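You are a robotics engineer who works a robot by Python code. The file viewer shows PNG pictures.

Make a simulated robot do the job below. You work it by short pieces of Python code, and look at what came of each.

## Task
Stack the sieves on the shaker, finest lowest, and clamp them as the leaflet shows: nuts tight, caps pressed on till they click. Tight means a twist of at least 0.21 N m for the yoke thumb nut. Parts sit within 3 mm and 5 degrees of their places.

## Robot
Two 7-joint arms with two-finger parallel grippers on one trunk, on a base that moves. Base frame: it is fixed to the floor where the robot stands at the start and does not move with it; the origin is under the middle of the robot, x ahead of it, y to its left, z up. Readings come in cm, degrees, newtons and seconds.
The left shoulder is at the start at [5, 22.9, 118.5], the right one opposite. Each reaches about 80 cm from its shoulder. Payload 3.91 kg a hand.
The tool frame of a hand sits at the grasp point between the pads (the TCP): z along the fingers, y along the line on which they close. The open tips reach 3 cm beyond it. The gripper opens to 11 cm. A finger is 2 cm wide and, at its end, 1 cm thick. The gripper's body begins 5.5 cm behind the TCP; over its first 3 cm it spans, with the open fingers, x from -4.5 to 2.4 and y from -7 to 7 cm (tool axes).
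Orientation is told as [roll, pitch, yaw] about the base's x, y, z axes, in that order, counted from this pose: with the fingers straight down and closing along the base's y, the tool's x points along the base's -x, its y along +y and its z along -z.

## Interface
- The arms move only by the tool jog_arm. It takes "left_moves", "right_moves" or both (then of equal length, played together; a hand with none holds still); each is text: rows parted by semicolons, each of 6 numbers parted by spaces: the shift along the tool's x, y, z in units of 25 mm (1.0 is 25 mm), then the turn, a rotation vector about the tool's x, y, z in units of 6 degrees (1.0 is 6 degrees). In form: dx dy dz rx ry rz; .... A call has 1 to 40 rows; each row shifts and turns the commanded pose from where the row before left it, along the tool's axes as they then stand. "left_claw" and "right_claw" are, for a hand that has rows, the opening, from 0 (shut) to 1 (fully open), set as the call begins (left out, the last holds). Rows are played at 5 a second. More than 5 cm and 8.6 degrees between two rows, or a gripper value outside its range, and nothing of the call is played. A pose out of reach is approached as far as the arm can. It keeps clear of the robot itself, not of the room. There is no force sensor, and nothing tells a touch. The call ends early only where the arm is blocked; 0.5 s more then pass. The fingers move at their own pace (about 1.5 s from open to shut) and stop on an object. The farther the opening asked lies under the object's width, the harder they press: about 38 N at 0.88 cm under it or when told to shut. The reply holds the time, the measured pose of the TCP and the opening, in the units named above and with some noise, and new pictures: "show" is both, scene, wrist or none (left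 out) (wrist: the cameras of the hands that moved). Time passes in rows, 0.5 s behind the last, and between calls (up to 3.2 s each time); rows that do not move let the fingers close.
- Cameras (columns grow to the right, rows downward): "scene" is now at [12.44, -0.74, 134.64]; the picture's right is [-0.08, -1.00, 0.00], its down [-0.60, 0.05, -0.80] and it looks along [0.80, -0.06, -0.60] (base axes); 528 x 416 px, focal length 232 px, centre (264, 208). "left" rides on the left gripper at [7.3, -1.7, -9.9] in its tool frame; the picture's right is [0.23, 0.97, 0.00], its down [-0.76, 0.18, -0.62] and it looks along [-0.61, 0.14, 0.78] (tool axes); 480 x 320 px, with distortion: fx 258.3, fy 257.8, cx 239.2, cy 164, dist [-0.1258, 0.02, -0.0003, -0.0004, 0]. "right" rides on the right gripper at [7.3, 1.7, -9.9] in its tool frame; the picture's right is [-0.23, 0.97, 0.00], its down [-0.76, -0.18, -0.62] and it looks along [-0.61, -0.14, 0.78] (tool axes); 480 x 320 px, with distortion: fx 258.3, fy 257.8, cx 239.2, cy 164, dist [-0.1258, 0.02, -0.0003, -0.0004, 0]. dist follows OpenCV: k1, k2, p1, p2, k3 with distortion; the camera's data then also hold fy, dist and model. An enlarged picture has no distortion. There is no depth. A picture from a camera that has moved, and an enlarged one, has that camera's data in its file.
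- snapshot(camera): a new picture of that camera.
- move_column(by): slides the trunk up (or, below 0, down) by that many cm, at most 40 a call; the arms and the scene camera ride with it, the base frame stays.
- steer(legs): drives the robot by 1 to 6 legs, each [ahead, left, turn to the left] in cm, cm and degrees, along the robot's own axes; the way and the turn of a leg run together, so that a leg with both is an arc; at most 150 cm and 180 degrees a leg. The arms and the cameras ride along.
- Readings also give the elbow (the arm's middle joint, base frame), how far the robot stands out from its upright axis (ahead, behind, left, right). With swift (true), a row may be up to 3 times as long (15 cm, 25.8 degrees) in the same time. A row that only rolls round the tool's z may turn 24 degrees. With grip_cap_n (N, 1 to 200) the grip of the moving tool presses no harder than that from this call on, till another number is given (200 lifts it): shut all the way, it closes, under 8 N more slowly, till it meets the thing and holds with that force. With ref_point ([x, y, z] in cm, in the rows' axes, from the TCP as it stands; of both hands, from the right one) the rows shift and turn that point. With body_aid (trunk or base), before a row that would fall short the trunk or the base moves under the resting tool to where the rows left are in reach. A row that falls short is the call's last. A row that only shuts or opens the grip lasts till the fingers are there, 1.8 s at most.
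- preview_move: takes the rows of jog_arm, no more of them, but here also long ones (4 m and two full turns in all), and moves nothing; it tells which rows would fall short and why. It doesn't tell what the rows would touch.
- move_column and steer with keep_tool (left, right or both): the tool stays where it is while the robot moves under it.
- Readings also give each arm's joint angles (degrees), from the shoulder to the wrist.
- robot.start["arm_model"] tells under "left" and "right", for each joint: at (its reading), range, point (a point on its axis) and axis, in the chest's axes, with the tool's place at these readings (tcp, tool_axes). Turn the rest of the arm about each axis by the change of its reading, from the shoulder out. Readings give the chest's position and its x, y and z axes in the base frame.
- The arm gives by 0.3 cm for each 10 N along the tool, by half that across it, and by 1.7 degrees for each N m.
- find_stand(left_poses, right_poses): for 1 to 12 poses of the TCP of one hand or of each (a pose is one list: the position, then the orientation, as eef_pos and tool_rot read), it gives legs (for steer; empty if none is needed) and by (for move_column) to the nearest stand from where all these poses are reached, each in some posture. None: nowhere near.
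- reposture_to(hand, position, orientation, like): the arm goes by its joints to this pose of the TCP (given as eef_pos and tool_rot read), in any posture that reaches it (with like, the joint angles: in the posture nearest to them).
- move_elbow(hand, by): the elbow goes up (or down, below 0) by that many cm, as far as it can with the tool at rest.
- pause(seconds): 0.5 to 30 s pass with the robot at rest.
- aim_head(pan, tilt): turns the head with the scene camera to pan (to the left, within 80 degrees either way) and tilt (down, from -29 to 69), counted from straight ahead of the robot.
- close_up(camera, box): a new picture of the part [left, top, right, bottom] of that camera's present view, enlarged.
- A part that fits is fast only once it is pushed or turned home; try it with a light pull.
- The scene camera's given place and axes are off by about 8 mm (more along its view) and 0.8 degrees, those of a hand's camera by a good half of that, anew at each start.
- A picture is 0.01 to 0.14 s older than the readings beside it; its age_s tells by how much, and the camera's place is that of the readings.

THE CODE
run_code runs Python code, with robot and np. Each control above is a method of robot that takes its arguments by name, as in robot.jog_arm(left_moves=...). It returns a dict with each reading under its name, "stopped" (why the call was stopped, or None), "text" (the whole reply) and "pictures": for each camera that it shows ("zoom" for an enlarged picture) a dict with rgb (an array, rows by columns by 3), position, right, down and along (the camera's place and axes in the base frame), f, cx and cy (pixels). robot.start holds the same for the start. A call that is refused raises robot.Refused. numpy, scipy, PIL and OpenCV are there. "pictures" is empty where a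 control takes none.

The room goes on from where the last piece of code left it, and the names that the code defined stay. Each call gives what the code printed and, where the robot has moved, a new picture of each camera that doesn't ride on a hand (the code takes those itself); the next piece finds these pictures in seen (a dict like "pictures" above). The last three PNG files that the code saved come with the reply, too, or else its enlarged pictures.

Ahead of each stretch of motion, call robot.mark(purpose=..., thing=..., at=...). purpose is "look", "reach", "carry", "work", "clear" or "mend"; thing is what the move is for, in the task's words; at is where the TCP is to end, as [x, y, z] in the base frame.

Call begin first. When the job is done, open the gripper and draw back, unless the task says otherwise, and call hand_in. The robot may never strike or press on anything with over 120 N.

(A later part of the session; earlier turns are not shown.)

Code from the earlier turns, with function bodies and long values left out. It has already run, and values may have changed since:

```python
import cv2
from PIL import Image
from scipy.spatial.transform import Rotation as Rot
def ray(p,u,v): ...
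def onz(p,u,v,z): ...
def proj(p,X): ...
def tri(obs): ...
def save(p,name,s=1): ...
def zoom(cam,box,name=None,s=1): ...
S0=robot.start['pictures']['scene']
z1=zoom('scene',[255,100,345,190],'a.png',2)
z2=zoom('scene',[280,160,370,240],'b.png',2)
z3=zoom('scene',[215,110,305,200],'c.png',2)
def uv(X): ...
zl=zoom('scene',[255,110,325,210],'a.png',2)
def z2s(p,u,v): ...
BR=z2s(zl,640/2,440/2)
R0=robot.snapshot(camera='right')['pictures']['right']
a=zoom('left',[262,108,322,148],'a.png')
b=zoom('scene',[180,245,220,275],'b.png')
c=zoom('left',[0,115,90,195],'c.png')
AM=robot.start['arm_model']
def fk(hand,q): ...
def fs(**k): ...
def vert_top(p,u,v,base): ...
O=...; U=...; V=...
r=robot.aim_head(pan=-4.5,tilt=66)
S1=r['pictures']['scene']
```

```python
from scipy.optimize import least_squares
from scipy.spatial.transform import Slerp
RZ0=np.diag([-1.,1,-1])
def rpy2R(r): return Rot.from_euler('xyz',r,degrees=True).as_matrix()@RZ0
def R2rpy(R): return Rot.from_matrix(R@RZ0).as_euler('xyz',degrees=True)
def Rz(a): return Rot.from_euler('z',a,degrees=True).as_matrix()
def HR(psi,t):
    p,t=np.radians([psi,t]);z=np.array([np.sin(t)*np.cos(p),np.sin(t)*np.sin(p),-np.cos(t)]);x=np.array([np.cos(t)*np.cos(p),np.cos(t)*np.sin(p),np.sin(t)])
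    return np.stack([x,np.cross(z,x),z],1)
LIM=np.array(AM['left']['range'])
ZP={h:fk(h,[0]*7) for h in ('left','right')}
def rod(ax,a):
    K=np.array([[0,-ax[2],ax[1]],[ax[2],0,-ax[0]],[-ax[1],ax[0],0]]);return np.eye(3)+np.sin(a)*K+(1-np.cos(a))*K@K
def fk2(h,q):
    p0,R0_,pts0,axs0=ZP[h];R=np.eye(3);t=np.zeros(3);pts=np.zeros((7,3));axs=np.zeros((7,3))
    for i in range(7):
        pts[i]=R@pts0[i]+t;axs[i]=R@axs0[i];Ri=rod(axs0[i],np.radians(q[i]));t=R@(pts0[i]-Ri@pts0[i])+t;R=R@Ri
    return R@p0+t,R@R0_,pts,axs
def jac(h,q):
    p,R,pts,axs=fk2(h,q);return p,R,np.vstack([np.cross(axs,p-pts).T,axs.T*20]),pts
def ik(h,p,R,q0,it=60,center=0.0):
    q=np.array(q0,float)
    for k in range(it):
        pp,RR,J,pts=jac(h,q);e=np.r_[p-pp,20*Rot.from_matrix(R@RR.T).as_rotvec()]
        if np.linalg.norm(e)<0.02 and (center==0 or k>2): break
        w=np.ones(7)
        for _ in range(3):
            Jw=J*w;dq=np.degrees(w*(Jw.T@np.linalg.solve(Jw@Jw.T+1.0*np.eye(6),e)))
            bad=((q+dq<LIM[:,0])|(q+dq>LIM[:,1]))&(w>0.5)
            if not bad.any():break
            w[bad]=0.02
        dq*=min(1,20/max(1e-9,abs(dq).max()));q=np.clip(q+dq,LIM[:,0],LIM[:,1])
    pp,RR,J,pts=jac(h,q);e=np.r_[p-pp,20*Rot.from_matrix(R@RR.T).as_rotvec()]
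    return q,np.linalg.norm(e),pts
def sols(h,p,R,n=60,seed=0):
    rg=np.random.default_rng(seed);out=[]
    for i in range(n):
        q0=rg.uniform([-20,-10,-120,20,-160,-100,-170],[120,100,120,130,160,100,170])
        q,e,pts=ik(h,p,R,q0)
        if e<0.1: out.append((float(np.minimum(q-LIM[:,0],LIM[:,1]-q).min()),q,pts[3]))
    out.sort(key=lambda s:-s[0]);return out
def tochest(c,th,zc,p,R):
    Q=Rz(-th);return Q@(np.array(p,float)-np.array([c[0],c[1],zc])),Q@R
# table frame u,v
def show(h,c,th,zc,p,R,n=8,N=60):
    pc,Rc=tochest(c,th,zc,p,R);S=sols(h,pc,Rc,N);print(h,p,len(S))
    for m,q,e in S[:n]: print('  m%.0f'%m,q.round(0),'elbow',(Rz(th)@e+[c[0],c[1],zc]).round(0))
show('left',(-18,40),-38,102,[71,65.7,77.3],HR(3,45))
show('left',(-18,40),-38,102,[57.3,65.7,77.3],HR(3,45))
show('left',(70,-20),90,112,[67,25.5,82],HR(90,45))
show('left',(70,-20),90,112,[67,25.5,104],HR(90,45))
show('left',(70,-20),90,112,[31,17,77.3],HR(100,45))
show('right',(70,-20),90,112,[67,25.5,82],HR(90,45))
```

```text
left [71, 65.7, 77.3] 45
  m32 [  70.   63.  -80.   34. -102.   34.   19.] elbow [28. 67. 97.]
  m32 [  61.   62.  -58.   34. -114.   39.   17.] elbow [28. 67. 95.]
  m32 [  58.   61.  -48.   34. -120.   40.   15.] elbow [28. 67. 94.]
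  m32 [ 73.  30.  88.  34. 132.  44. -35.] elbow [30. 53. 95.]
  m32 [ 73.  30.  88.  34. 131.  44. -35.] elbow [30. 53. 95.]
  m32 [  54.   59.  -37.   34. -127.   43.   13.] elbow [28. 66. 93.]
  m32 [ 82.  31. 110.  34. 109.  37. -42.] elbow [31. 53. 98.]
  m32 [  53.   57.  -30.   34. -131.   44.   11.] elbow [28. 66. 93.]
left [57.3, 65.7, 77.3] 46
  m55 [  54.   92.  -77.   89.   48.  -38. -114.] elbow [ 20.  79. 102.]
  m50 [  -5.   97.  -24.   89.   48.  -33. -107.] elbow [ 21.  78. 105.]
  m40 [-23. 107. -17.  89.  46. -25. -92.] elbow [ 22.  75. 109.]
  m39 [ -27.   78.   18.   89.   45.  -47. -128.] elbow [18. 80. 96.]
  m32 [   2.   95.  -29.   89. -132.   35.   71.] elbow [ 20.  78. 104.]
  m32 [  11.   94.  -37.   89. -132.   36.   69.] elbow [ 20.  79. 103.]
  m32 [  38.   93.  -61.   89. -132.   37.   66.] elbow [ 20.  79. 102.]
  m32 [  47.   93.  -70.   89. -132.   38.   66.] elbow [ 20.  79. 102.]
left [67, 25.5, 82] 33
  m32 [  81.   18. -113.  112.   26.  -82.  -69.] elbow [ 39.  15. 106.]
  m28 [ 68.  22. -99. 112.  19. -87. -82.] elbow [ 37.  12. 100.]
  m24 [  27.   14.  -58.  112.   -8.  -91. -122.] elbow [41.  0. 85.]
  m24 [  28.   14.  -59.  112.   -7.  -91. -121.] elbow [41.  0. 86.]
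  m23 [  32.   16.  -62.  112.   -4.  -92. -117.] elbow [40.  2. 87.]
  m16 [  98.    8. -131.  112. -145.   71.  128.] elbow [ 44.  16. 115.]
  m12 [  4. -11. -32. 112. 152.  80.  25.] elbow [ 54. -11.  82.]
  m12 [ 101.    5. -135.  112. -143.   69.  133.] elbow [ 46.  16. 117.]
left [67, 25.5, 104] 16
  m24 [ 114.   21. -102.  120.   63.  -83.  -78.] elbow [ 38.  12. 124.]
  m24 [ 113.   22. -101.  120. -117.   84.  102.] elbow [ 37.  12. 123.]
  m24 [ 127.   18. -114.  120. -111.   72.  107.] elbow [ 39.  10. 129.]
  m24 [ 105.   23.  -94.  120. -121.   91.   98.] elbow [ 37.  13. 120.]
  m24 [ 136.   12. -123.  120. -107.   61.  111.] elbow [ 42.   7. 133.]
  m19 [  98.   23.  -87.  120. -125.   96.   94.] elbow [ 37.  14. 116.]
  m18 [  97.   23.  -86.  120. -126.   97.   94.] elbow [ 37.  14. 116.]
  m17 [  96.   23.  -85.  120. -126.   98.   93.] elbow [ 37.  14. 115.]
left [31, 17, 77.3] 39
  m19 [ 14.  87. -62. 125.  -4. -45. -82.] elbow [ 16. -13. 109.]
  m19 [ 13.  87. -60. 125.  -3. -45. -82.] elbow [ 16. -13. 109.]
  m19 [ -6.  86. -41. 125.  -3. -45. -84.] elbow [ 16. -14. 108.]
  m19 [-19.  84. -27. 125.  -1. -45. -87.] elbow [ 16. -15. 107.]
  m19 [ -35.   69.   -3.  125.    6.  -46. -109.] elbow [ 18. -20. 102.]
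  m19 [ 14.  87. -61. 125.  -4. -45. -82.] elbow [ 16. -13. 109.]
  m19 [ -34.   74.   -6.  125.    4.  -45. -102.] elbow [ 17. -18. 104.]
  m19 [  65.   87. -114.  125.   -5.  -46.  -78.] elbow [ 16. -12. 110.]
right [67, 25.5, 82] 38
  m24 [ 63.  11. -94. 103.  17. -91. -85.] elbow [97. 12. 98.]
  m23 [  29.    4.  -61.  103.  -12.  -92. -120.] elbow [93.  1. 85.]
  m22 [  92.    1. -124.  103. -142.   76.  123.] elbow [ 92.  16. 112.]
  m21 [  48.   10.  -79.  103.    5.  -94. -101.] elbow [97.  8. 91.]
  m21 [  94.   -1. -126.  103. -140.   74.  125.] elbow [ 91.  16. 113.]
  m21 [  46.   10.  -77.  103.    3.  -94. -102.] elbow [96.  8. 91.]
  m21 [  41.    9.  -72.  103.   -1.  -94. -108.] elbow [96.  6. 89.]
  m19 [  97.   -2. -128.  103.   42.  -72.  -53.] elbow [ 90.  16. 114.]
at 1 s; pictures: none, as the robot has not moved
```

```python
ST={}
LOG=[]
def upd(r):
    for k,v in r.items():
        if k not in('pictures','text'): ST[k]=v
    if r.get('stopped'): print('STOPPED:',r['stopped'])
    return r
upd(r)
def pose(h): return np.array(ST[h+'_eef_pos'],float),rpy2R(ST[h+'_tool_rot'])
def setframe(o,ang):
    global O,U,V,TA
    O=np.array([o[0],o[1],0.]);TA=ang;U=Rz(ang)[:,0];V=Rz(ang)[:,1]
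setframe((54.6,-55.0),-10.14)
def W(u,v,z): return O+U*u+V*v+np.array([0,0,z])
def st(hs=('left','right')):
    for h in hs:
        p,R=pose(h);z=R[:,2]
        print(h,'uvz',uv(p),'psi %.1f tilt %.1f'%(np.degrees(np.arctan2(z[1],z[0]))-TA,np.degrees(np.arccos(-z[2]))),'w',ST[h+'_width'],'q',ST[h+'_joint angles'],'elb',uv(np.array(ST[h+'_elbow'])).round(0))
    b=ST['robot x, y, heading'];print('base',uv(np.array(ST['chest position'])),'th %.1f'%(b[2]-TA),'t',ST['clock'])
def legs_to(*stands):
    c=np.array(ST['chest position'][:2]);ax=ST['chest axes'][0];hd=np.degrees(np.arctan2(ax[1],ax[0]));out=[]
    for u,v,th in stands:
        g=W(u,v,0)[:2];d=Rz(-hd)[:2,:2]@(g-c);dt=(th+TA-hd+180)%360-180
        out.append([round(float(d[0]),2),round(float(d[1]),2),round(float(dt),2)]);c=g;hd=th+TA
    return out
print(legs_to((-63.4,40,-38)))
robot.mark(purpose='reach',thing='pink 63 um sieve behind the leaflet',at=list(W(69.6,65.7,78)))
r=upd(robot.steer(legs=legs_to((-63.4,40,-38))));st()
r=upd(robot.move_column(by=-14));st()
r=upd(robot.aim_head(pan=38,tilt=25));S2=r['pictures']['scene'];save(S2,'a.png',2)
```

```text
[[-0.68, -4.43, -48.14]]
left uvz [-13.67  12.69  93.69] psi -127.8 tilt 0.1 w 10.98 q [53.1, -13.8, -4.7, 60.1, -4.9, -114.2, 11.8] elb [-32.  34. 102.]
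right uvz [-46.79   3.12  99.59] psi 52.3 tilt 0.1 w 10.99 q [57.4, 44.2, -51.9, 122.9, -102.7, 113.5, -111.7] elb [-72.  -9. 107.]
base [-65.23  40.46 118.64] th -37.7 t 4.1
left uvz [-13.74  12.62  79.68] psi -127.8 tilt 0.1 w 10.98 q [53.0, -13.7, -4.8, 60.3, -4.8, -114.3, 11.9] elb [-32.  34.  88.]
right uvz [-46.81   3.2   85.64] psi 52.3 tilt 0.1 w 10.99 q [57.4, 44.2, -51.8, 122.9, -102.7, 113.5, -111.6] elb [-72.  -9.  93.]
base [-65.23  40.55 104.6 ] th -37.7 t 6.3
at 8 s; pictures: scene, a.png
```

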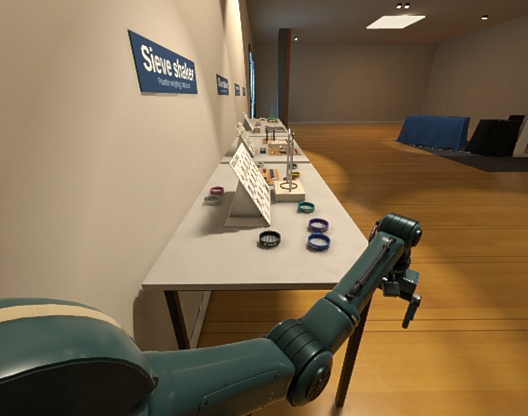

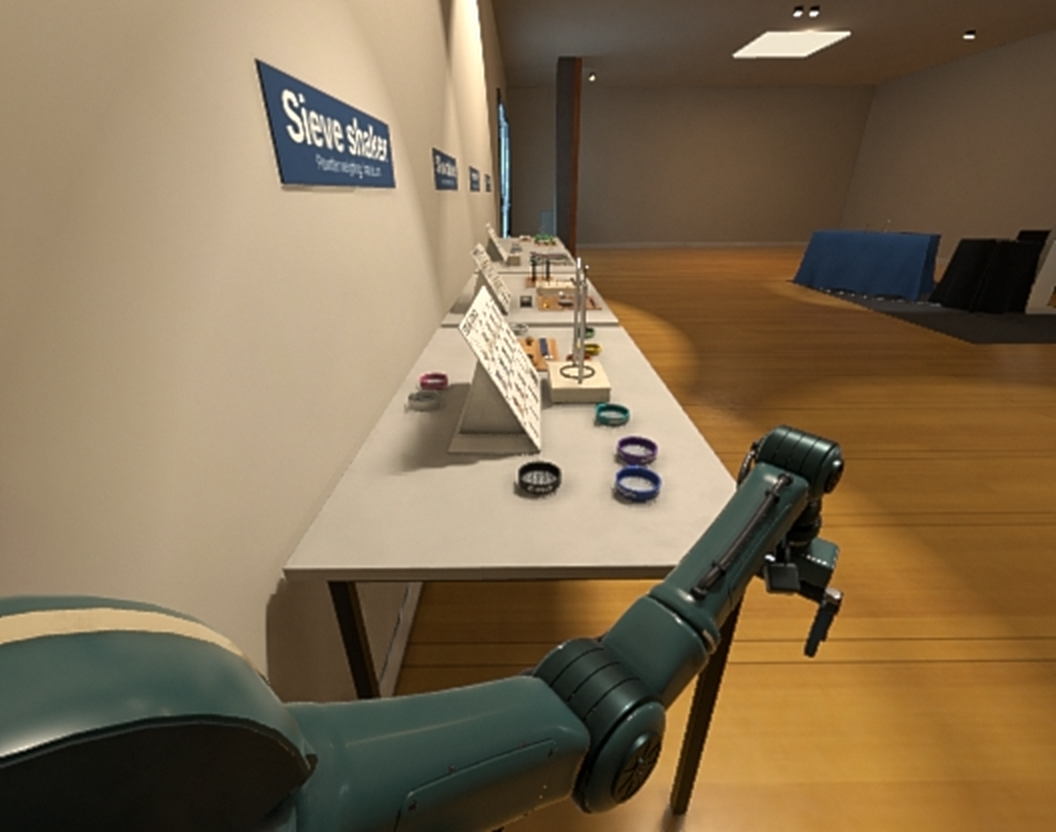

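```python
print({k:v for k,v in S2.items() if k!='rgb'})
y1=zoom('scene',[195,165,283,235],'a.png',2);y2=zoom('scene',[250,195,338,265],'b.png',2);y3=zoom('scene',[130,250,218,320],'c.png',2)
```

```text
{'position': array([  9.56,  -7.57, 122.71]), 'right': array([-0.17, -0.98,  0.  ]), 'down': array([-0.42,  0.07, -0.91]), 'along': array([ 0.89, -0.16, -0.42]), 'f': 232.1, 'cx': 264.0, 'cy': 208.0, 'age_s': 0.075}
at 8 s; pictures: a.png, b.png, c.png
```

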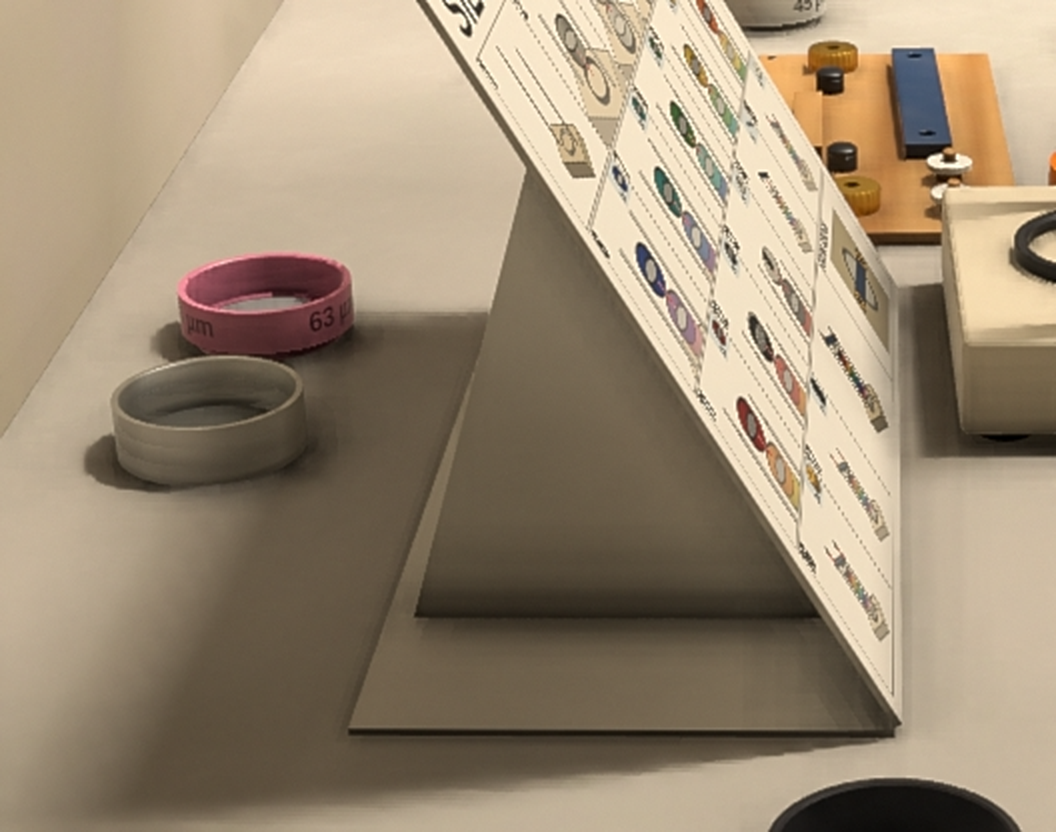

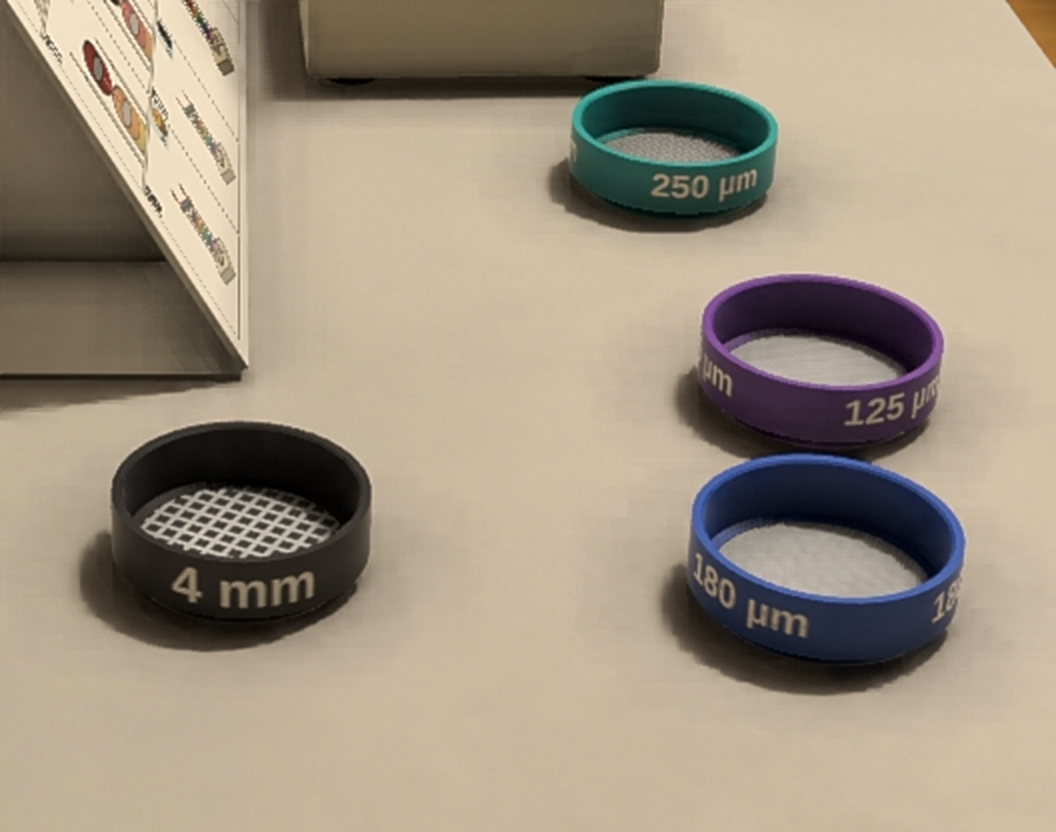

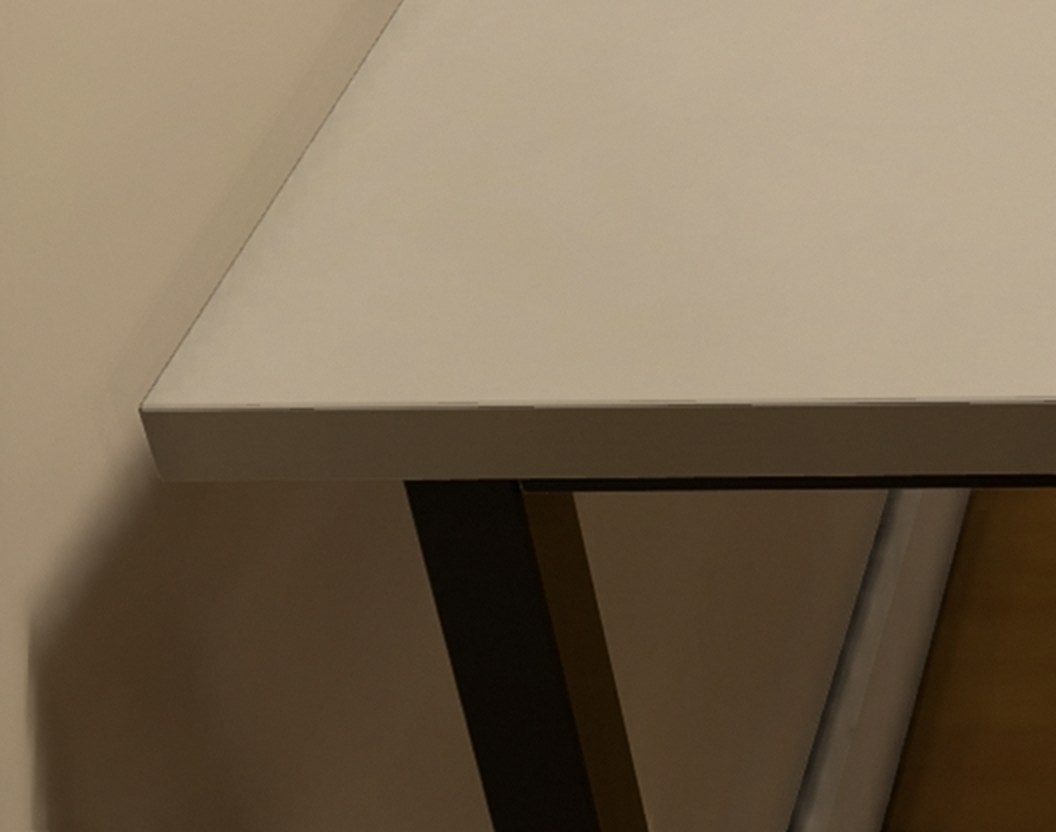

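```python
def corr(p,c,base=None):
    # c: 3 shift (cm), 3 rot (deg) in the (un-zoomed) camera axes
    B=np.stack([(base or p)[k] for k in('right','down','along')],1).astype(float)
    Q=Rot.from_rotvec(B@np.radians(c[3:])).as_matrix();q=dict(p)
    q['position']=np.array(p['position'])+B@c[:3]
    for k in('right','down','along'): q[k]=Q@np.array(p[k])
    return q
print({k:v for k,v in y1.items() if k!='rgb'})
obs={'corner':(0,[('s',b,197,185),('s',y3,70,204),('l',a,236,167),('r',R0,458,152)]),
'corner2':(0,[('s',S0,425,273),('r',R0,81,173)]),
'foot1':(0,[('s',zl,648/2,800/2),('s',y1,894/2,738/2)]),
'foot2':(0,[('s',zl,286/2,780/2),('s',y1,349/2,736/2)]),
'black':(1,[('s',z2,326/2,606/2),('s',y2,242/2,491/2),('l',c,88,204)]),
'teal':(1,[('s',z2,690/2,253/2),('s',y2,675/2,126/2)]),
'pink':(1,[('s',z3,444/2,462/2),('s',y1,266/2,284/2)]),
'pan':(2,[('s',z3,411/2,564/2),('s',y1,208/2,391/2)])}
names=list(obs)
def res(x):
    cs={'s':x[0:6],'l':x[6:12],'r':x[12:18]};zt=x[18];hs=[0,x[19],x[20]];out=[]
    for k,(sp,sr) in {'s':(.5,.5),'l':(.3,.3),'r':(.3,.3)}.items(): out+=list(cs[k][:3]/sp)+list(cs[k][3:]/sr)
    out+=[(x[19]-2.6)/.2,(x[20]-2.9)/.2]
    for i,n in enumerate(names):
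        X=np.r_[x[21+2*i:23+2*i],zt+hs[obs[n][0]]]
        for k,p,u,v in obs[n][1]:
            o,d=ray(corr(p,cs[k]),u,v);e=np.cross(d,X-o);out+=list(e/(0.1+0.002*np.linalg.norm(X-o)))
    return np.array(out)
x0=np.r_[np.zeros(18),74,2.6,2.9,np.concatenate([onz(obs[n][1][0][1],*obs[n][1][0][2:],75)[:2] for n in names])]
s=least_squares(res,x0);x=s.x;print(s.cost,x[:21],np.sqrt(np.diag(np.linalg.inv(s.jac.T@s.jac)))[18])
for i,n in enumerate(names): print(n,uv(np.r_[x[21+2*i:23+2*i],0]))
CS=x[:6];ZT=x[18]
print('blue',uv(onz(corr(y2,CS),828/2,528/2,ZT+2.6)),'purple',uv(onz(corr(y2,CS),823/2,333/2,ZT+2.6)))
print('back edge',uv(onz(corr(y1,CS),284/2,0,ZT)),uv(onz(corr(y1,CS),0,436/2,ZT)),'tri',uv(onz(corr(y1,CS),416/2,616/2,ZT)),'leg',uv(onz(corr(S0,CS),234,346,0)))
```

```text
{'position': array([  9.56,  -7.57, 122.71]), 'right': array([-0.17, -0.98,  0.  ]), 'down': array([-0.42,  0.07, -0.91]), 'along': array([ 0.89, -0.16, -0.42]), 'f': 1379.1, 'cx': 412.6, 'cy': 255.5, 'age_s': 0.075}
3.5232380514089896 [-0.05  0.54  0.24 -0.65 -0.2   0.05  0.06 -0.09 -0.06  0.06  0.03 -0.09 -0.03  0.27 -0.11 -0.22 -0.03  0.1  72.6   2.62  2.9 ] 0.5295823620504617
corner [-1.61 74.89  0.  ]
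corner2 [-0.43  0.06  0.  ]
foot1 [31.42 36.84  0.  ]
foot2 [31.41 56.06  0.  ]
black [20.   37.03  0.  ]
teal [47.07 19.31  0.  ]
pink [68.97 65.9   0.  ]
pan [55.44 65.8   0.  ]
blue [18.23 19.23 75.2 ] purple [30.3  16.88 75.2 ]
back edge [128.54  76.12  72.6 ] [57.33 75.62 72.6 ] tri [40.55 55.05 72.6 ] leg [ 0.33 67.75  0.  ]
at 8 s; pictures: none, as the robot has not moved
```

```python
from scipy.interpolate import PchipInterpolator
def HR3(psi,t,roll=0):  # psi in table frame; roll about the tool z
    return HR(psi+TA,t)@Rz(roll)
def spline(keys,vmax=3.6,wmax=7.0,rollmax=None,nmin=2,conv=None,ease=True):
    # keys: rows of [u,v,z,psi,tilt,roll]; returns list of (p,R) without the first
    K=np.array(keys,float);conv=conv or (lambda k:(W(*k[:3]),HR3(*k[3:])))
    def dist(a,b):
        (p,R),(q,S)=conv(a),conv(b)
        return max(np.linalg.norm(p-q)/vmax,np.degrees(Rot.from_matrix(R.T@S).magnitude())/wmax)
    seg=[max(1e-3,sum(dist(a+(b-a)*i/12,a+(b-a)*(i+1)/12) for i in range(12))) for a,b in zip(K[:-1],K[1:])]
    s=np.r_[0,np.cumsum(seg)];f=PchipInterpolator(s,K,axis=0)
    ss=np.linspace(0,s[-1],200);P=f(ss);L=np.r_[0,np.cumsum([max(1e-6,dist(P[i],P[i+1])) for i in range(199)])]
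    n=max(nmin,int(np.ceil(L[-1]))+(2 if ease and L[-1]>1.5 else 0))
    w=np.ones(n)
    if ease and n>=4: w[0]=w[-1]=0.3;w[1]=w[-2]=0.75
    while w.max()/w.sum()*L[-1]>1.02: w=np.insert(w,len(w)//2,1.)
    t=np.interp(np.cumsum(w)/w.sum()*L[-1],L,ss)
    return [conv(k) for k in f(t)]
def rows(start,poses):
    p,R=start;out=[]
    for q,S in poses:
        d=R.T@(q-p)/2.5;w=np.degrees(Rot.from_matrix(R.T@S).as_rotvec())/6
        out.append(' '.join('%.4f'%x for x in np.r_[d,w]));p,R=q,S
    return '; '.join(out)
def sim(h,poses,every=3,chest=None):
    c=np.array(ST['chest position']) if chest is None else np.array(chest);Q=np.array(ST['chest axes']).T;q=np.array(ST[h+'_joint angles'],float)
    for i,(p,R) in enumerate(poses):
        q,e,pts=ik(h,Q.T@(p-c),Q.T@R,q)
        if i%every==0 or i==len(poses)-1: print(i,uv(p).round(1),q.round(0),'e%.2f'%e,'elb',uv(Q@pts[3]+c).round(0))
    return q
p,R=pose('left');k0=list(uv(p))
psi0=np.degrees(np.arctan2(R[1,0],R[0,0]))-TA;print(psi0)
keys=[k0+[-37.7,0,-180],[3,20,85,-35,20,-120],[17,40,86,-18,38,-55],[23,65.8,85,0,45,0]]
P=spline(keys,wmax=7.8);print(len(P));sim('left',P)
print(robot.preview_move(left_moves=rows(pose('left'),P))['text'])
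```

```text
142.24
25
0 [-13.1  12.6  79.8] [  54.  -13.   -5.   60.   -4. -113.   10.] e0.01 elb [-31.  34.  88.]
3 [-7.  14.1 82.4] [  58.   -6.   -7.   58.    2. -108.  -12.] e0.00 elb [-28.  36.  90.]
6 [-0.8 17.5 84.3] [  60.    3.   -9.   59.    8. -102.  -37.] e0.00 elb [-25.  40.  91.]
9 [ 5.1 21.7 85.2] [ 60.  12. -11.  59.  14. -94. -62.] e0.00 elb [-22.  44.  91.]
12 [11.4 29.3 85.7] [ 57.  23. -12.  61.  20. -85. -87.] e0.00 elb [-20.  49.  91.]
15 [16.4 38.5 86. ] [  54.   34.  -12.   61.   26.  -77. -111.] e0.00 elb [-19.  56.  91.]
18 [19.8 48.5 85.9] [  50.   45.  -12.   59.   31.  -68. -134.] e0.00 elb [-19.  61.  92.]
21 [22.2 58.7 85.5] [  49.   53.  -13.   51.   37.  -60. -157.] e0.00 elb [-20.  65.  93.]
24 [23.  65.8 85. ] [  50.   59.  -19.   44.   45.  -53. -171.] e0.00 elb [-20.  68.  95.]
every row is in reach
at 8 s; pictures: scene
```

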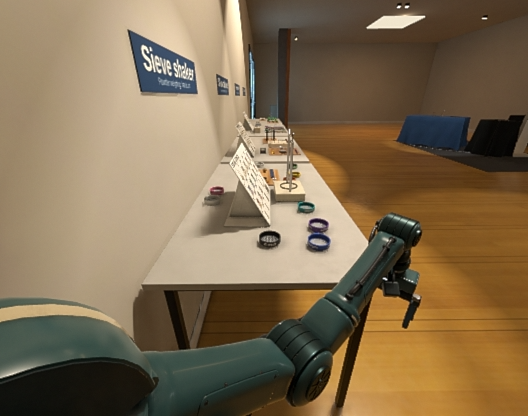

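```python
def go(h,P,claw=None,show=None,**k):
    a={h+'_moves':rows(pose(h),P)}
    if claw is not None: a[h+'_claw']=claw
    if show: a['show']=show
    r=upd(robot.jog_arm(**a,**k));p,R=pose(h)
    print('err',(uv(p)-uv(P[-1][0])).round(2),'%.1f deg'%np.degrees(Rot.from_matrix(R.T@P[-1][1]).magnitude()));st((h,));return r
keys[-1][0]=24
P=spline(keys,wmax=7.8)
r=go('left',P,show='wrist');H1=r['pictures']['left'];save(H1,'a.png',2)
```

```text
err [0.12 0.07 0.28] 0.2 deg
left uvz [24.12 65.87 85.28] psi -0.1 tilt 45.1 w 10.98 q [56.8, 59.4, -28.2, 38.1, 49.6, -50.8, -172.8] elb [-20.  67.  97.]
base [-65.14  40.55 104.46] th -37.7 t 13.3
at 13 s; pictures: scene, a.png
```

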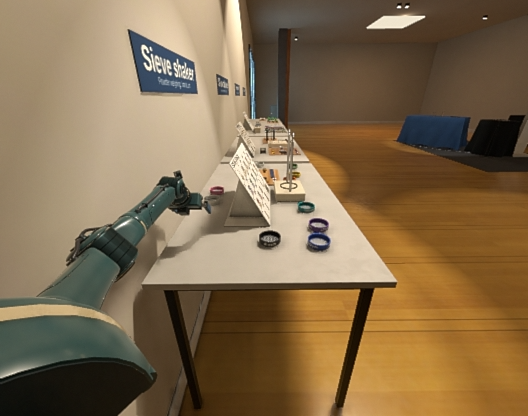

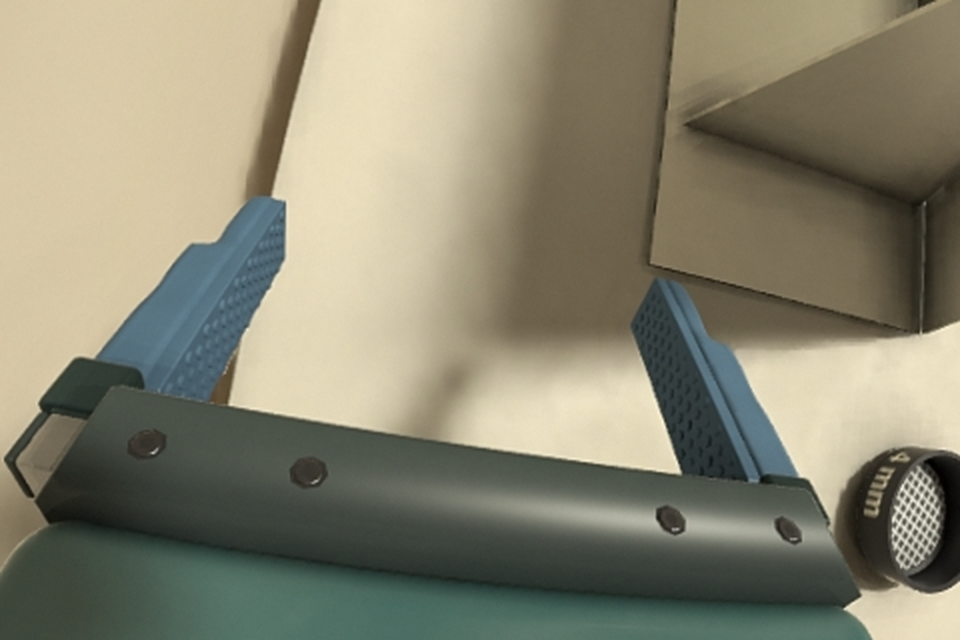

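```python
for nm,(u_,v_) in {'foot2':(650,265),'foot1':(920,334),'tri':(686,124),'edge':(320,0),'edge2':(275,190)}.items(): print(nm,uv(onz(H1,u_/2,v_/2,72.6)))
print(tri([(H1,325,132.5),(corr(y1,CS),349/2,736/2),(corr(zl,CS),286/2,780/2)]))
print(tri([(H1,460,167),(corr(y1,CS),894/2,738/2),(corr(zl,CS),648/2,800/2)]))
S3=seen['scene']
print('legs',uv(onz(corr(S3,CS),198,407,0)),uv(onz(corr(S3,CS),340,407,0)),'corners',uv(onz(corr(S3,CS),142,284,72.6)),uv(onz(corr(S3,CS),397,282,72.6)))
g=zoom('scene',[60,150,240,290],'a.png',2)
```

```text
foot2 [30.31 55.14 72.6 ]
foot1 [30.07 35.32 72.6 ]
tri [39.12 53.76 72.6 ]
edge [41.09 75.01 72.6 ]
edge2 [30.16 74.71 72.6 ]
(array([93.85, -5.37, 73.65]), [0.10652086052702374, 0.10740476498276558, 0.031334784724855826])
(array([ 90.3 , -23.86,  73.79]), [0.05035306728864844, 0.14823338145528844, 0.10941785770093344])
legs [ 0.51 68.12  0.  ] [0.77 6.28 0.  ] corners [-1.47 74.83 72.6 ] [-0.45  0.04 72.6 ]
at 13 s; pictures: a.png
```

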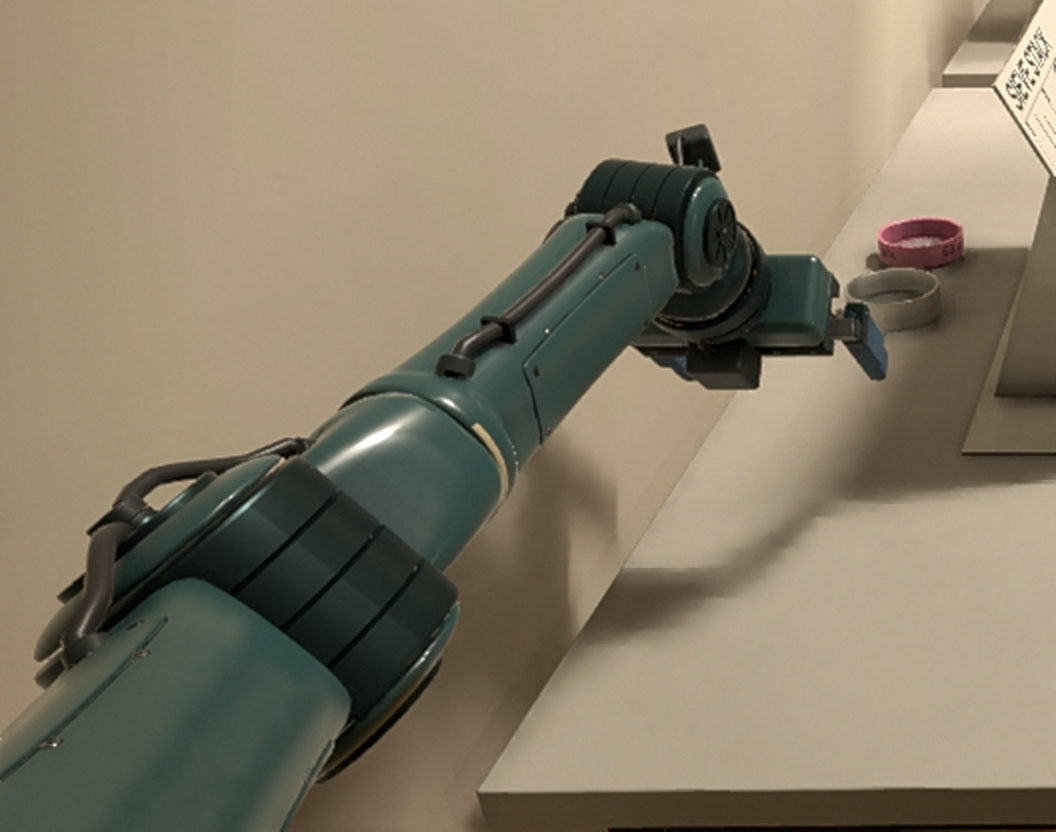

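```python
r=upd(robot.steer(legs=legs_to((-34,40.0,-37.7))));st(('left',))
H2=robot.snapshot(camera='left')['pictures']['left'];save(H2,'a.png',2)
```

```text
left uvz [55.44 65.8  85.1 ] psi 0.3 tilt 44.9 w 10.98 q [56.6, 59.4, -28.0, 38.3, 49.5, -50.9, -172.6] elb [12. 67. 97.]
base [-33.61  40.22 104.34] th -37.3 t 15.4
at 15 s; pictures: scene, a.png
```

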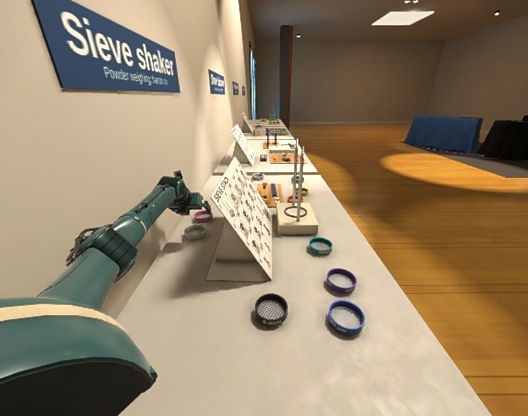

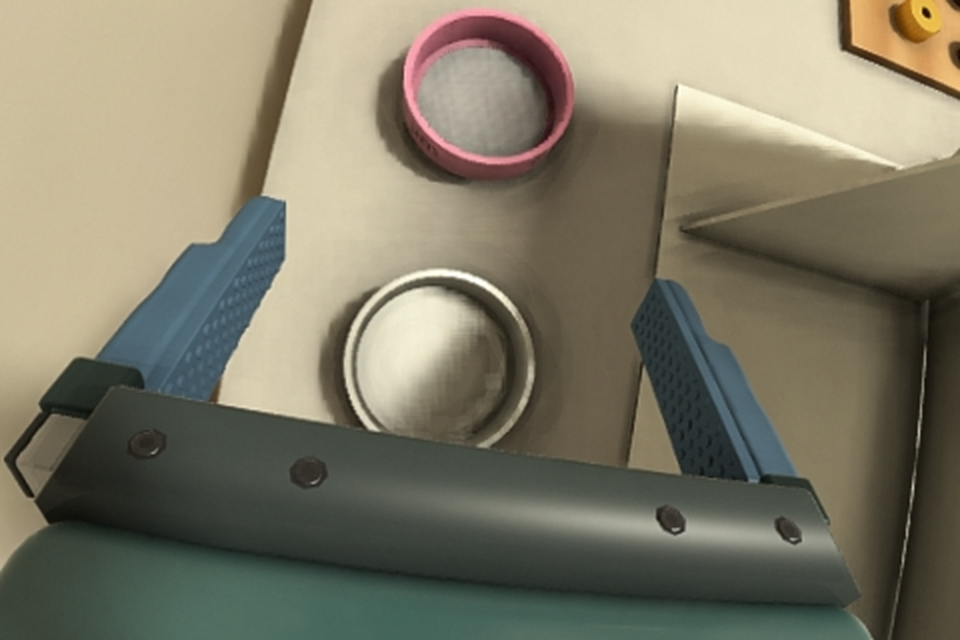

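```python
from scipy.ndimage import map_coordinates, gaussian_filter, gaussian_filter1d
def samp(img,uvp):
    return np.stack([map_coordinates(img[...,c],[uvp[...,1],uvp[...,0]],order=1,mode='nearest') for c in range(3)],-1)
def edgepts(p,C,r,dl,n=120,angs=None,sig=0.8,ax=None):
    img=gaussian_filter(np.sqrt(p['rgb'].astype(float))*16,(sig,sig,0));Hh,Ww=img.shape[:2]
    th=np.radians(angs) if angs is not None else np.linspace(0,2*np.pi,n,endpoint=False)
    e1,e2=(U,V) if ax is None else ax
    D=np.cos(th)[:,None]*e1+np.sin(th)[:,None]*e2;rr=np.linspace(r-dl,r+dl,41)
    X=np.array(C)+D[:,None,:]*rr[None,:,None];q=proj(p,X)
    ok=((q[...,0]>1)&(q[...,0]<Ww-2)&(q[...,1]>1)&(q[...,1]<Hh-2)).all(1)
    s=samp(img,q);g=np.linalg.norm(np.gradient(s,axis=1),axis=2);out=[]
    for i in np.where(ok)[0]:
        gi=g[i];pk=[j for j in range(1,40) if gi[j]>=gi[j-1] and gi[j]>gi[j+1] and gi[j]>0.3*gi.max() and gi[j]>0.5]
        for j in pk:
            o=0.5*(gi[j-1]-gi[j+1])/(gi[j-1]-2*gi[j]+gi[j+1]);rj=rr[j]+o*(rr[1]-rr[0])
            out.append((i,*proj(p,np.array(C)+D[i]*rj),gi[j]))
    return np.array(out)
def rays(p,q):
    if p.get('dist') is not None:
        K=np.array([[p['f'],0,p['cx']],[0,p.get('fy',p['f']),p['cy']],[0,0,1.]]);xy=cv2.undistortPoints(q[:,None,:].astype(float),K,np.array(p['dist'],float))[:,0]
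    else: xy=(q-[p['cx'],p['cy']])/[p['f'],p.get('fy',p['f'])]
    return xy[:,:1]*np.array(p['right'])+xy[:,1:]*np.array(p['down'])+np.array(p['along'])
def planepts(p,q,z):
    d=rays(p,q);o=np.array(p['position']);return o+d*((z-o[2])/d[:,2:3])
def fitcirc(p,C,r,dl=0.5,wall=None,angs=None,tol=0.03,rtol=0.3,draw=None):
    # circle (and a second one, wall inside it) in the plane z=C[2]; returns centre, radius, inlier pixels
    C=np.array(C,float);E=edgepts(p,C,r-(wall or 0)/2,dl+(wall or 0)/2,angs=angs);X=planepts(p,E[:,1:3],C[2])[:,:2];rg=np.random.default_rng(0);best=(-1,)
    def dev(c,rr):
        d=np.linalg.norm(X-c,axis=1)-rr
        if wall: d=np.where(d<-wall*rr/r/2,d+wall*rr/r,d)
        return d
    for _ in range(1500):
        T=X[rg.choice(len(X),3,replace=False)];Am=2*(T[1:]-T[0])
        if abs(np.linalg.det(Am))<0.05*r*r: continue
        c=np.linalg.solve(Am,(T[1:]**2).sum(1)-(T[0]**2).sum());r0=np.linalg.norm(T[0]-c)
        for rr in ([r0,r0/(1-wall/r)] if wall else [r0]):
            if abs(rr-r)>rtol: continue
            sc=np.exp(-(dev(c,rr)/tol)**2).sum()
            if sc>best[0]: best=(sc,c,rr)
    x=np.r_[best[1],best[2]]
    for _ in range(3):
        m=abs(dev(x[:2],x[2]))<2*tol;x=least_squares(lambda x:dev(x[:2],x[2])[m],x,loss='soft_l1',f_scale=tol/2).x
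    Cn=np.r_[x[:2],C[2]];info=dict(n=int(m.sum()),rms=float(np.std(dev(x[:2],x[2])[m])),px=E[m,1:3],inner=(np.linalg.norm(X-x[:2],axis=1)-x[2]<-(wall or 9)/2)[m])
    if draw:
        im=cv2.resize(p['rgb'],None,fx=2,fy=2,interpolation=cv2.INTER_CUBIC)
        for (a_,b_),k in zip(E[:,1:3],m): cv2.circle(im,(int(2*a_+1),int(2*b_+1)),1,(0,255,0) if k else (255,0,0),-1)
        Image.fromarray(im).save(draw)
    return Cn,x[2],info
def zoomat(cam,base,C,rad,name=None,s=2):
    th=np.linspace(0,6.28,24);q=proj(base,np.array(C)+rad*np.stack([np.cos(th),np.sin(th),0*th],1));lo,hi=q.min(0),q.max(0);Hh,Ww=base['rgb'].shape[:2]
    c=(lo+hi)/2;hw=max((hi-lo)[0]/2,(hi-lo)[1]/2*Ww/Hh,Ww/12);hh=hw*Hh/Ww;hw=min(hw,Ww/2);hh=min(hh,Hh/2)
    c=np.clip(c,[hw,hh],[Ww-hw,Hh-hh]);return zoom(cam,[c[0]-hw,c[1]-hh,c[0]+hw,c[1]+hh],name,s)
Cp=onz(H2,488/2,87/2,75.9);Cn=onz(H2,440/2,364/2,76.2)
Zp=zoomat('left',H2,Cp,5);Zn=zoomat('left',H2,Cn,5)
print({k:v for k,v in Zp.items() if k!='rgb'})
Fp=fitcirc(Zp,Cp,4.0,0.5,wall=0.3,draw='a.png',rtol=.5);Fn=fitcirc(Zn,Cn,4.0,0.5,wall=0.3,draw='b.png',rtol=.5)
for F in(Fp,Fn): print(uv(F[0]),F[1],F[2]['n'],F[2]['rms'])
```

```text
{'position': array([119.23,   1.89,  97.33]), 'right': array([-0.01, -0.99,  0.16]), 'down': array([-1.  , -0.01, -0.1 ]), 'along': array([ 0.1 , -0.16, -0.98]), 'f': 761.8, 'cx': 230.1, 'cy': 517.6, 'age_s': 0.07}
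[67.59 65.54 75.9 ] 3.9985756034703397 174 0.01769385181144577
[54.53 65.54 76.2 ] 3.9357439177965707 186 0.011919724757045726
at 15 s; pictures: a.png, b.png
```

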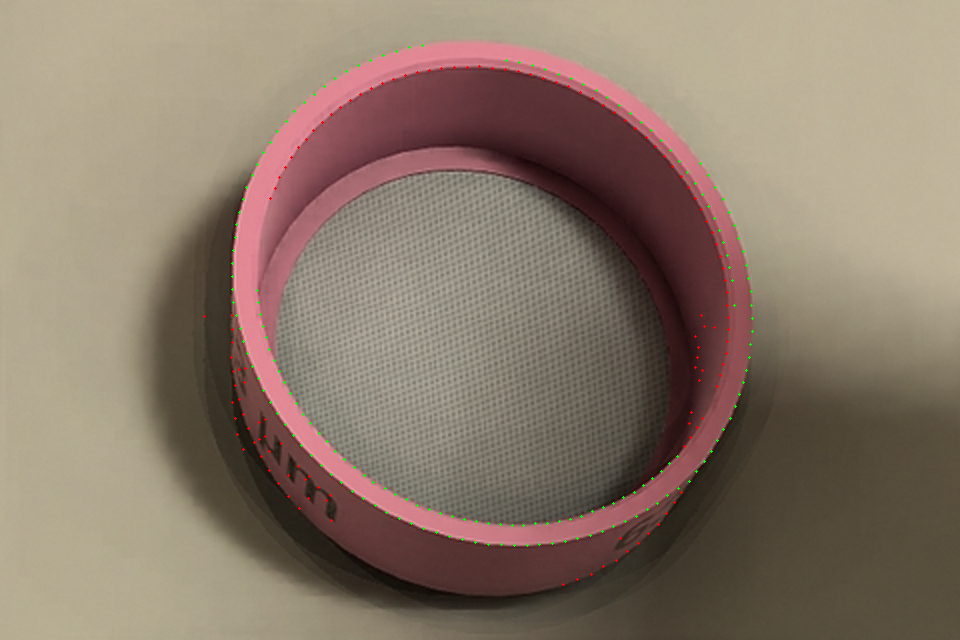

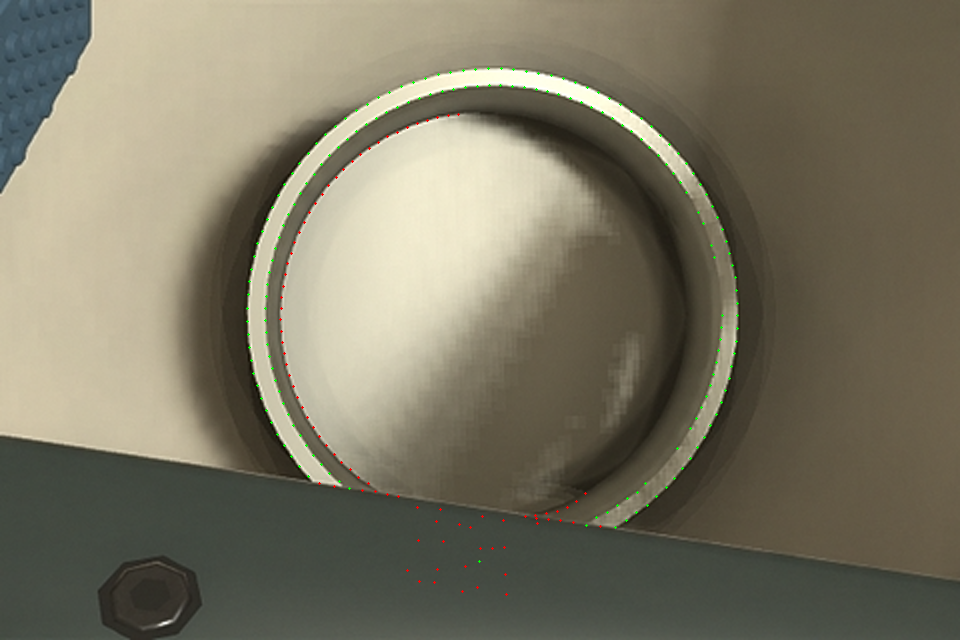

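```python
r=upd(robot.steer(legs=legs_to((-22.7,40.0,-37.4))));st(('left',))
H3=robot.snapshot(camera='left')['pictures']['left'];save(H3,'a.png',2)
Zp2=zoomat('left',H3,Fp[0],5)
Fp2=fitcirc(Zp2,Fp[0],4.0,0.6,wall=0.3,draw='b.png',rtol=.5)
print(uv(Fp2[0]),Fp2[1],Fp2[2]['n'],Fp2[2]['rms'])
for z in (75,75.5,76,76.5):
    out=[]
    for p,F in((Zp,Fp),(Zp2,Fp2)):
        o=np.array(p['position']);k=(z-o[2])/(F[0][2]-o[2]);out+=[uv(o+(F[0]-o)*k),round(F[1]*k,3)]
    print(z,*out)
```

```text
left uvz [66.37 65.71 85.12] psi 0.4 tilt 45.0 w 10.98 q [56.5, 59.5, -28.0, 38.4, 49.5, -50.9, -172.5] elb [23. 67. 97.]
base [-22.75  39.91 104.5 ] th -37.8 t 16.9
[67.63 65.79 75.9 ] 3.9923014666446126 151 0.011870463925798642
75 [68.17 65.46 75.  ] 4.167 [67.77 65.73 75.  ] 4.159
75.5 [67.85 65.5  75.5 ] 4.073 [67.69 65.76 75.5 ] 4.066
76 [67.52 65.54 76.  ] 3.98 [67.62 65.8  76.  ] 3.974
76.5 [67.2  65.59 76.5 ] 3.887 [67.54 65.84 76.5 ] 3.881
at 17 s; pictures: scene, a.png, b.png
```

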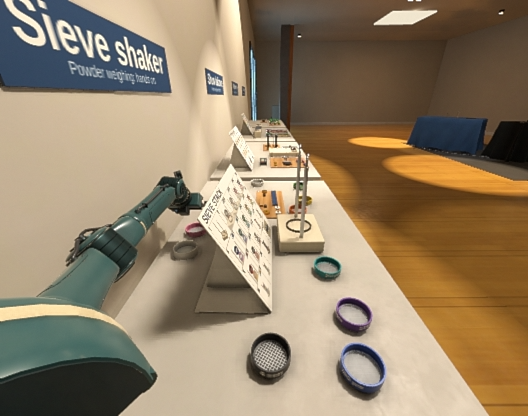

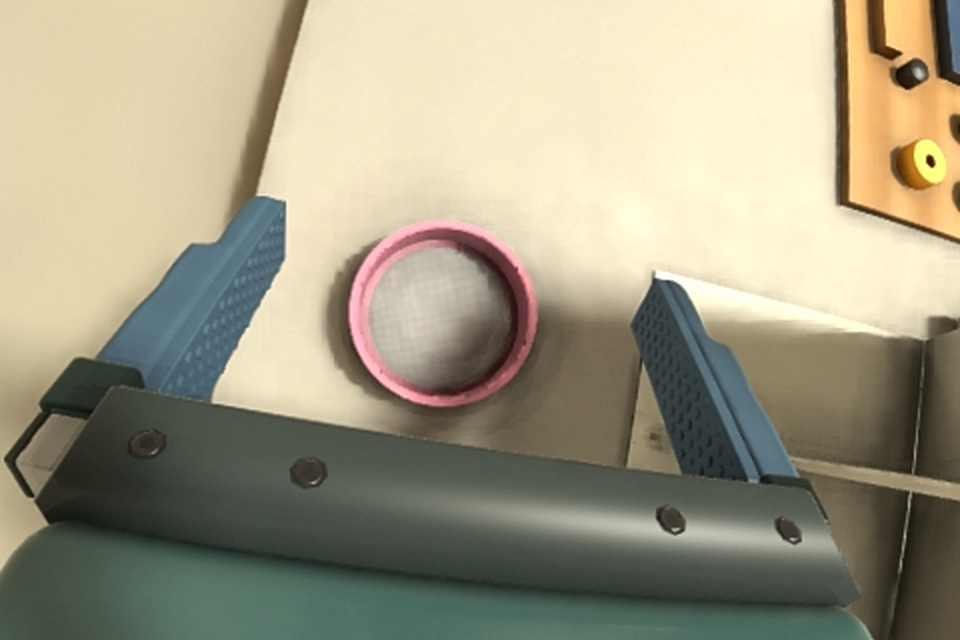

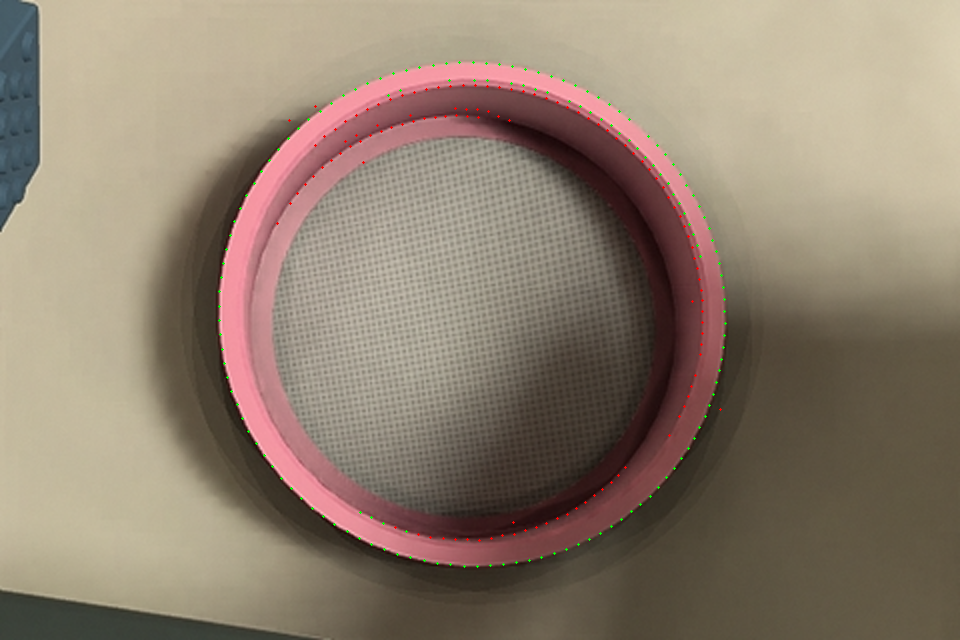

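```python
def tocam_tool(p,h,ps=None):
    P_,R=ps or pose(h);q=dict(p);q['position']=R.T@(np.array(p['position'])-P_)
    for k in('right','down','along'): q[k]=R.T@np.array(p[k])
    return q
T3=tocam_tool(H3,'left');print({k:np.round(v,3) for k,v in T3.items() if k in('position','right','down','along')})
f1=zoom('left',[90,90,180,150]);f2=zoom('left',[290,130,380,190])
def mark(p,pts,name,s=2):
    im=cv2.resize(p['rgb'],None,fx=s,fy=s,interpolation=cv2.INTER_CUBIC)
    for q in proj(p,np.array(pts,float)): cv2.drawMarker(im,(int(s*q[0]+s/2),int(s*q[1]+s/2)),(255,0,0),cv2.MARKER_CROSS,10,1)
    Image.fromarray(im).save(name)
tips=[[x,y,z] for x in(-1,1) for y in(-5.49,5.49) for z in(3,2,1,0)]
mark(tocam_tool(f1,'left'),tips,'a.png');mark(tocam_tool(f2,'left'),tips,'b.png')
```

```text
{'position': array([  7.35,  -1.69, -10.1 ]), 'right': array([ 0.23,  0.97, -0.  ]), 'down': array([-0.76,  0.18, -0.62]), 'along': array([-0.61,  0.14,  0.78])}
at 17 s; pictures: a.png, b.png
```

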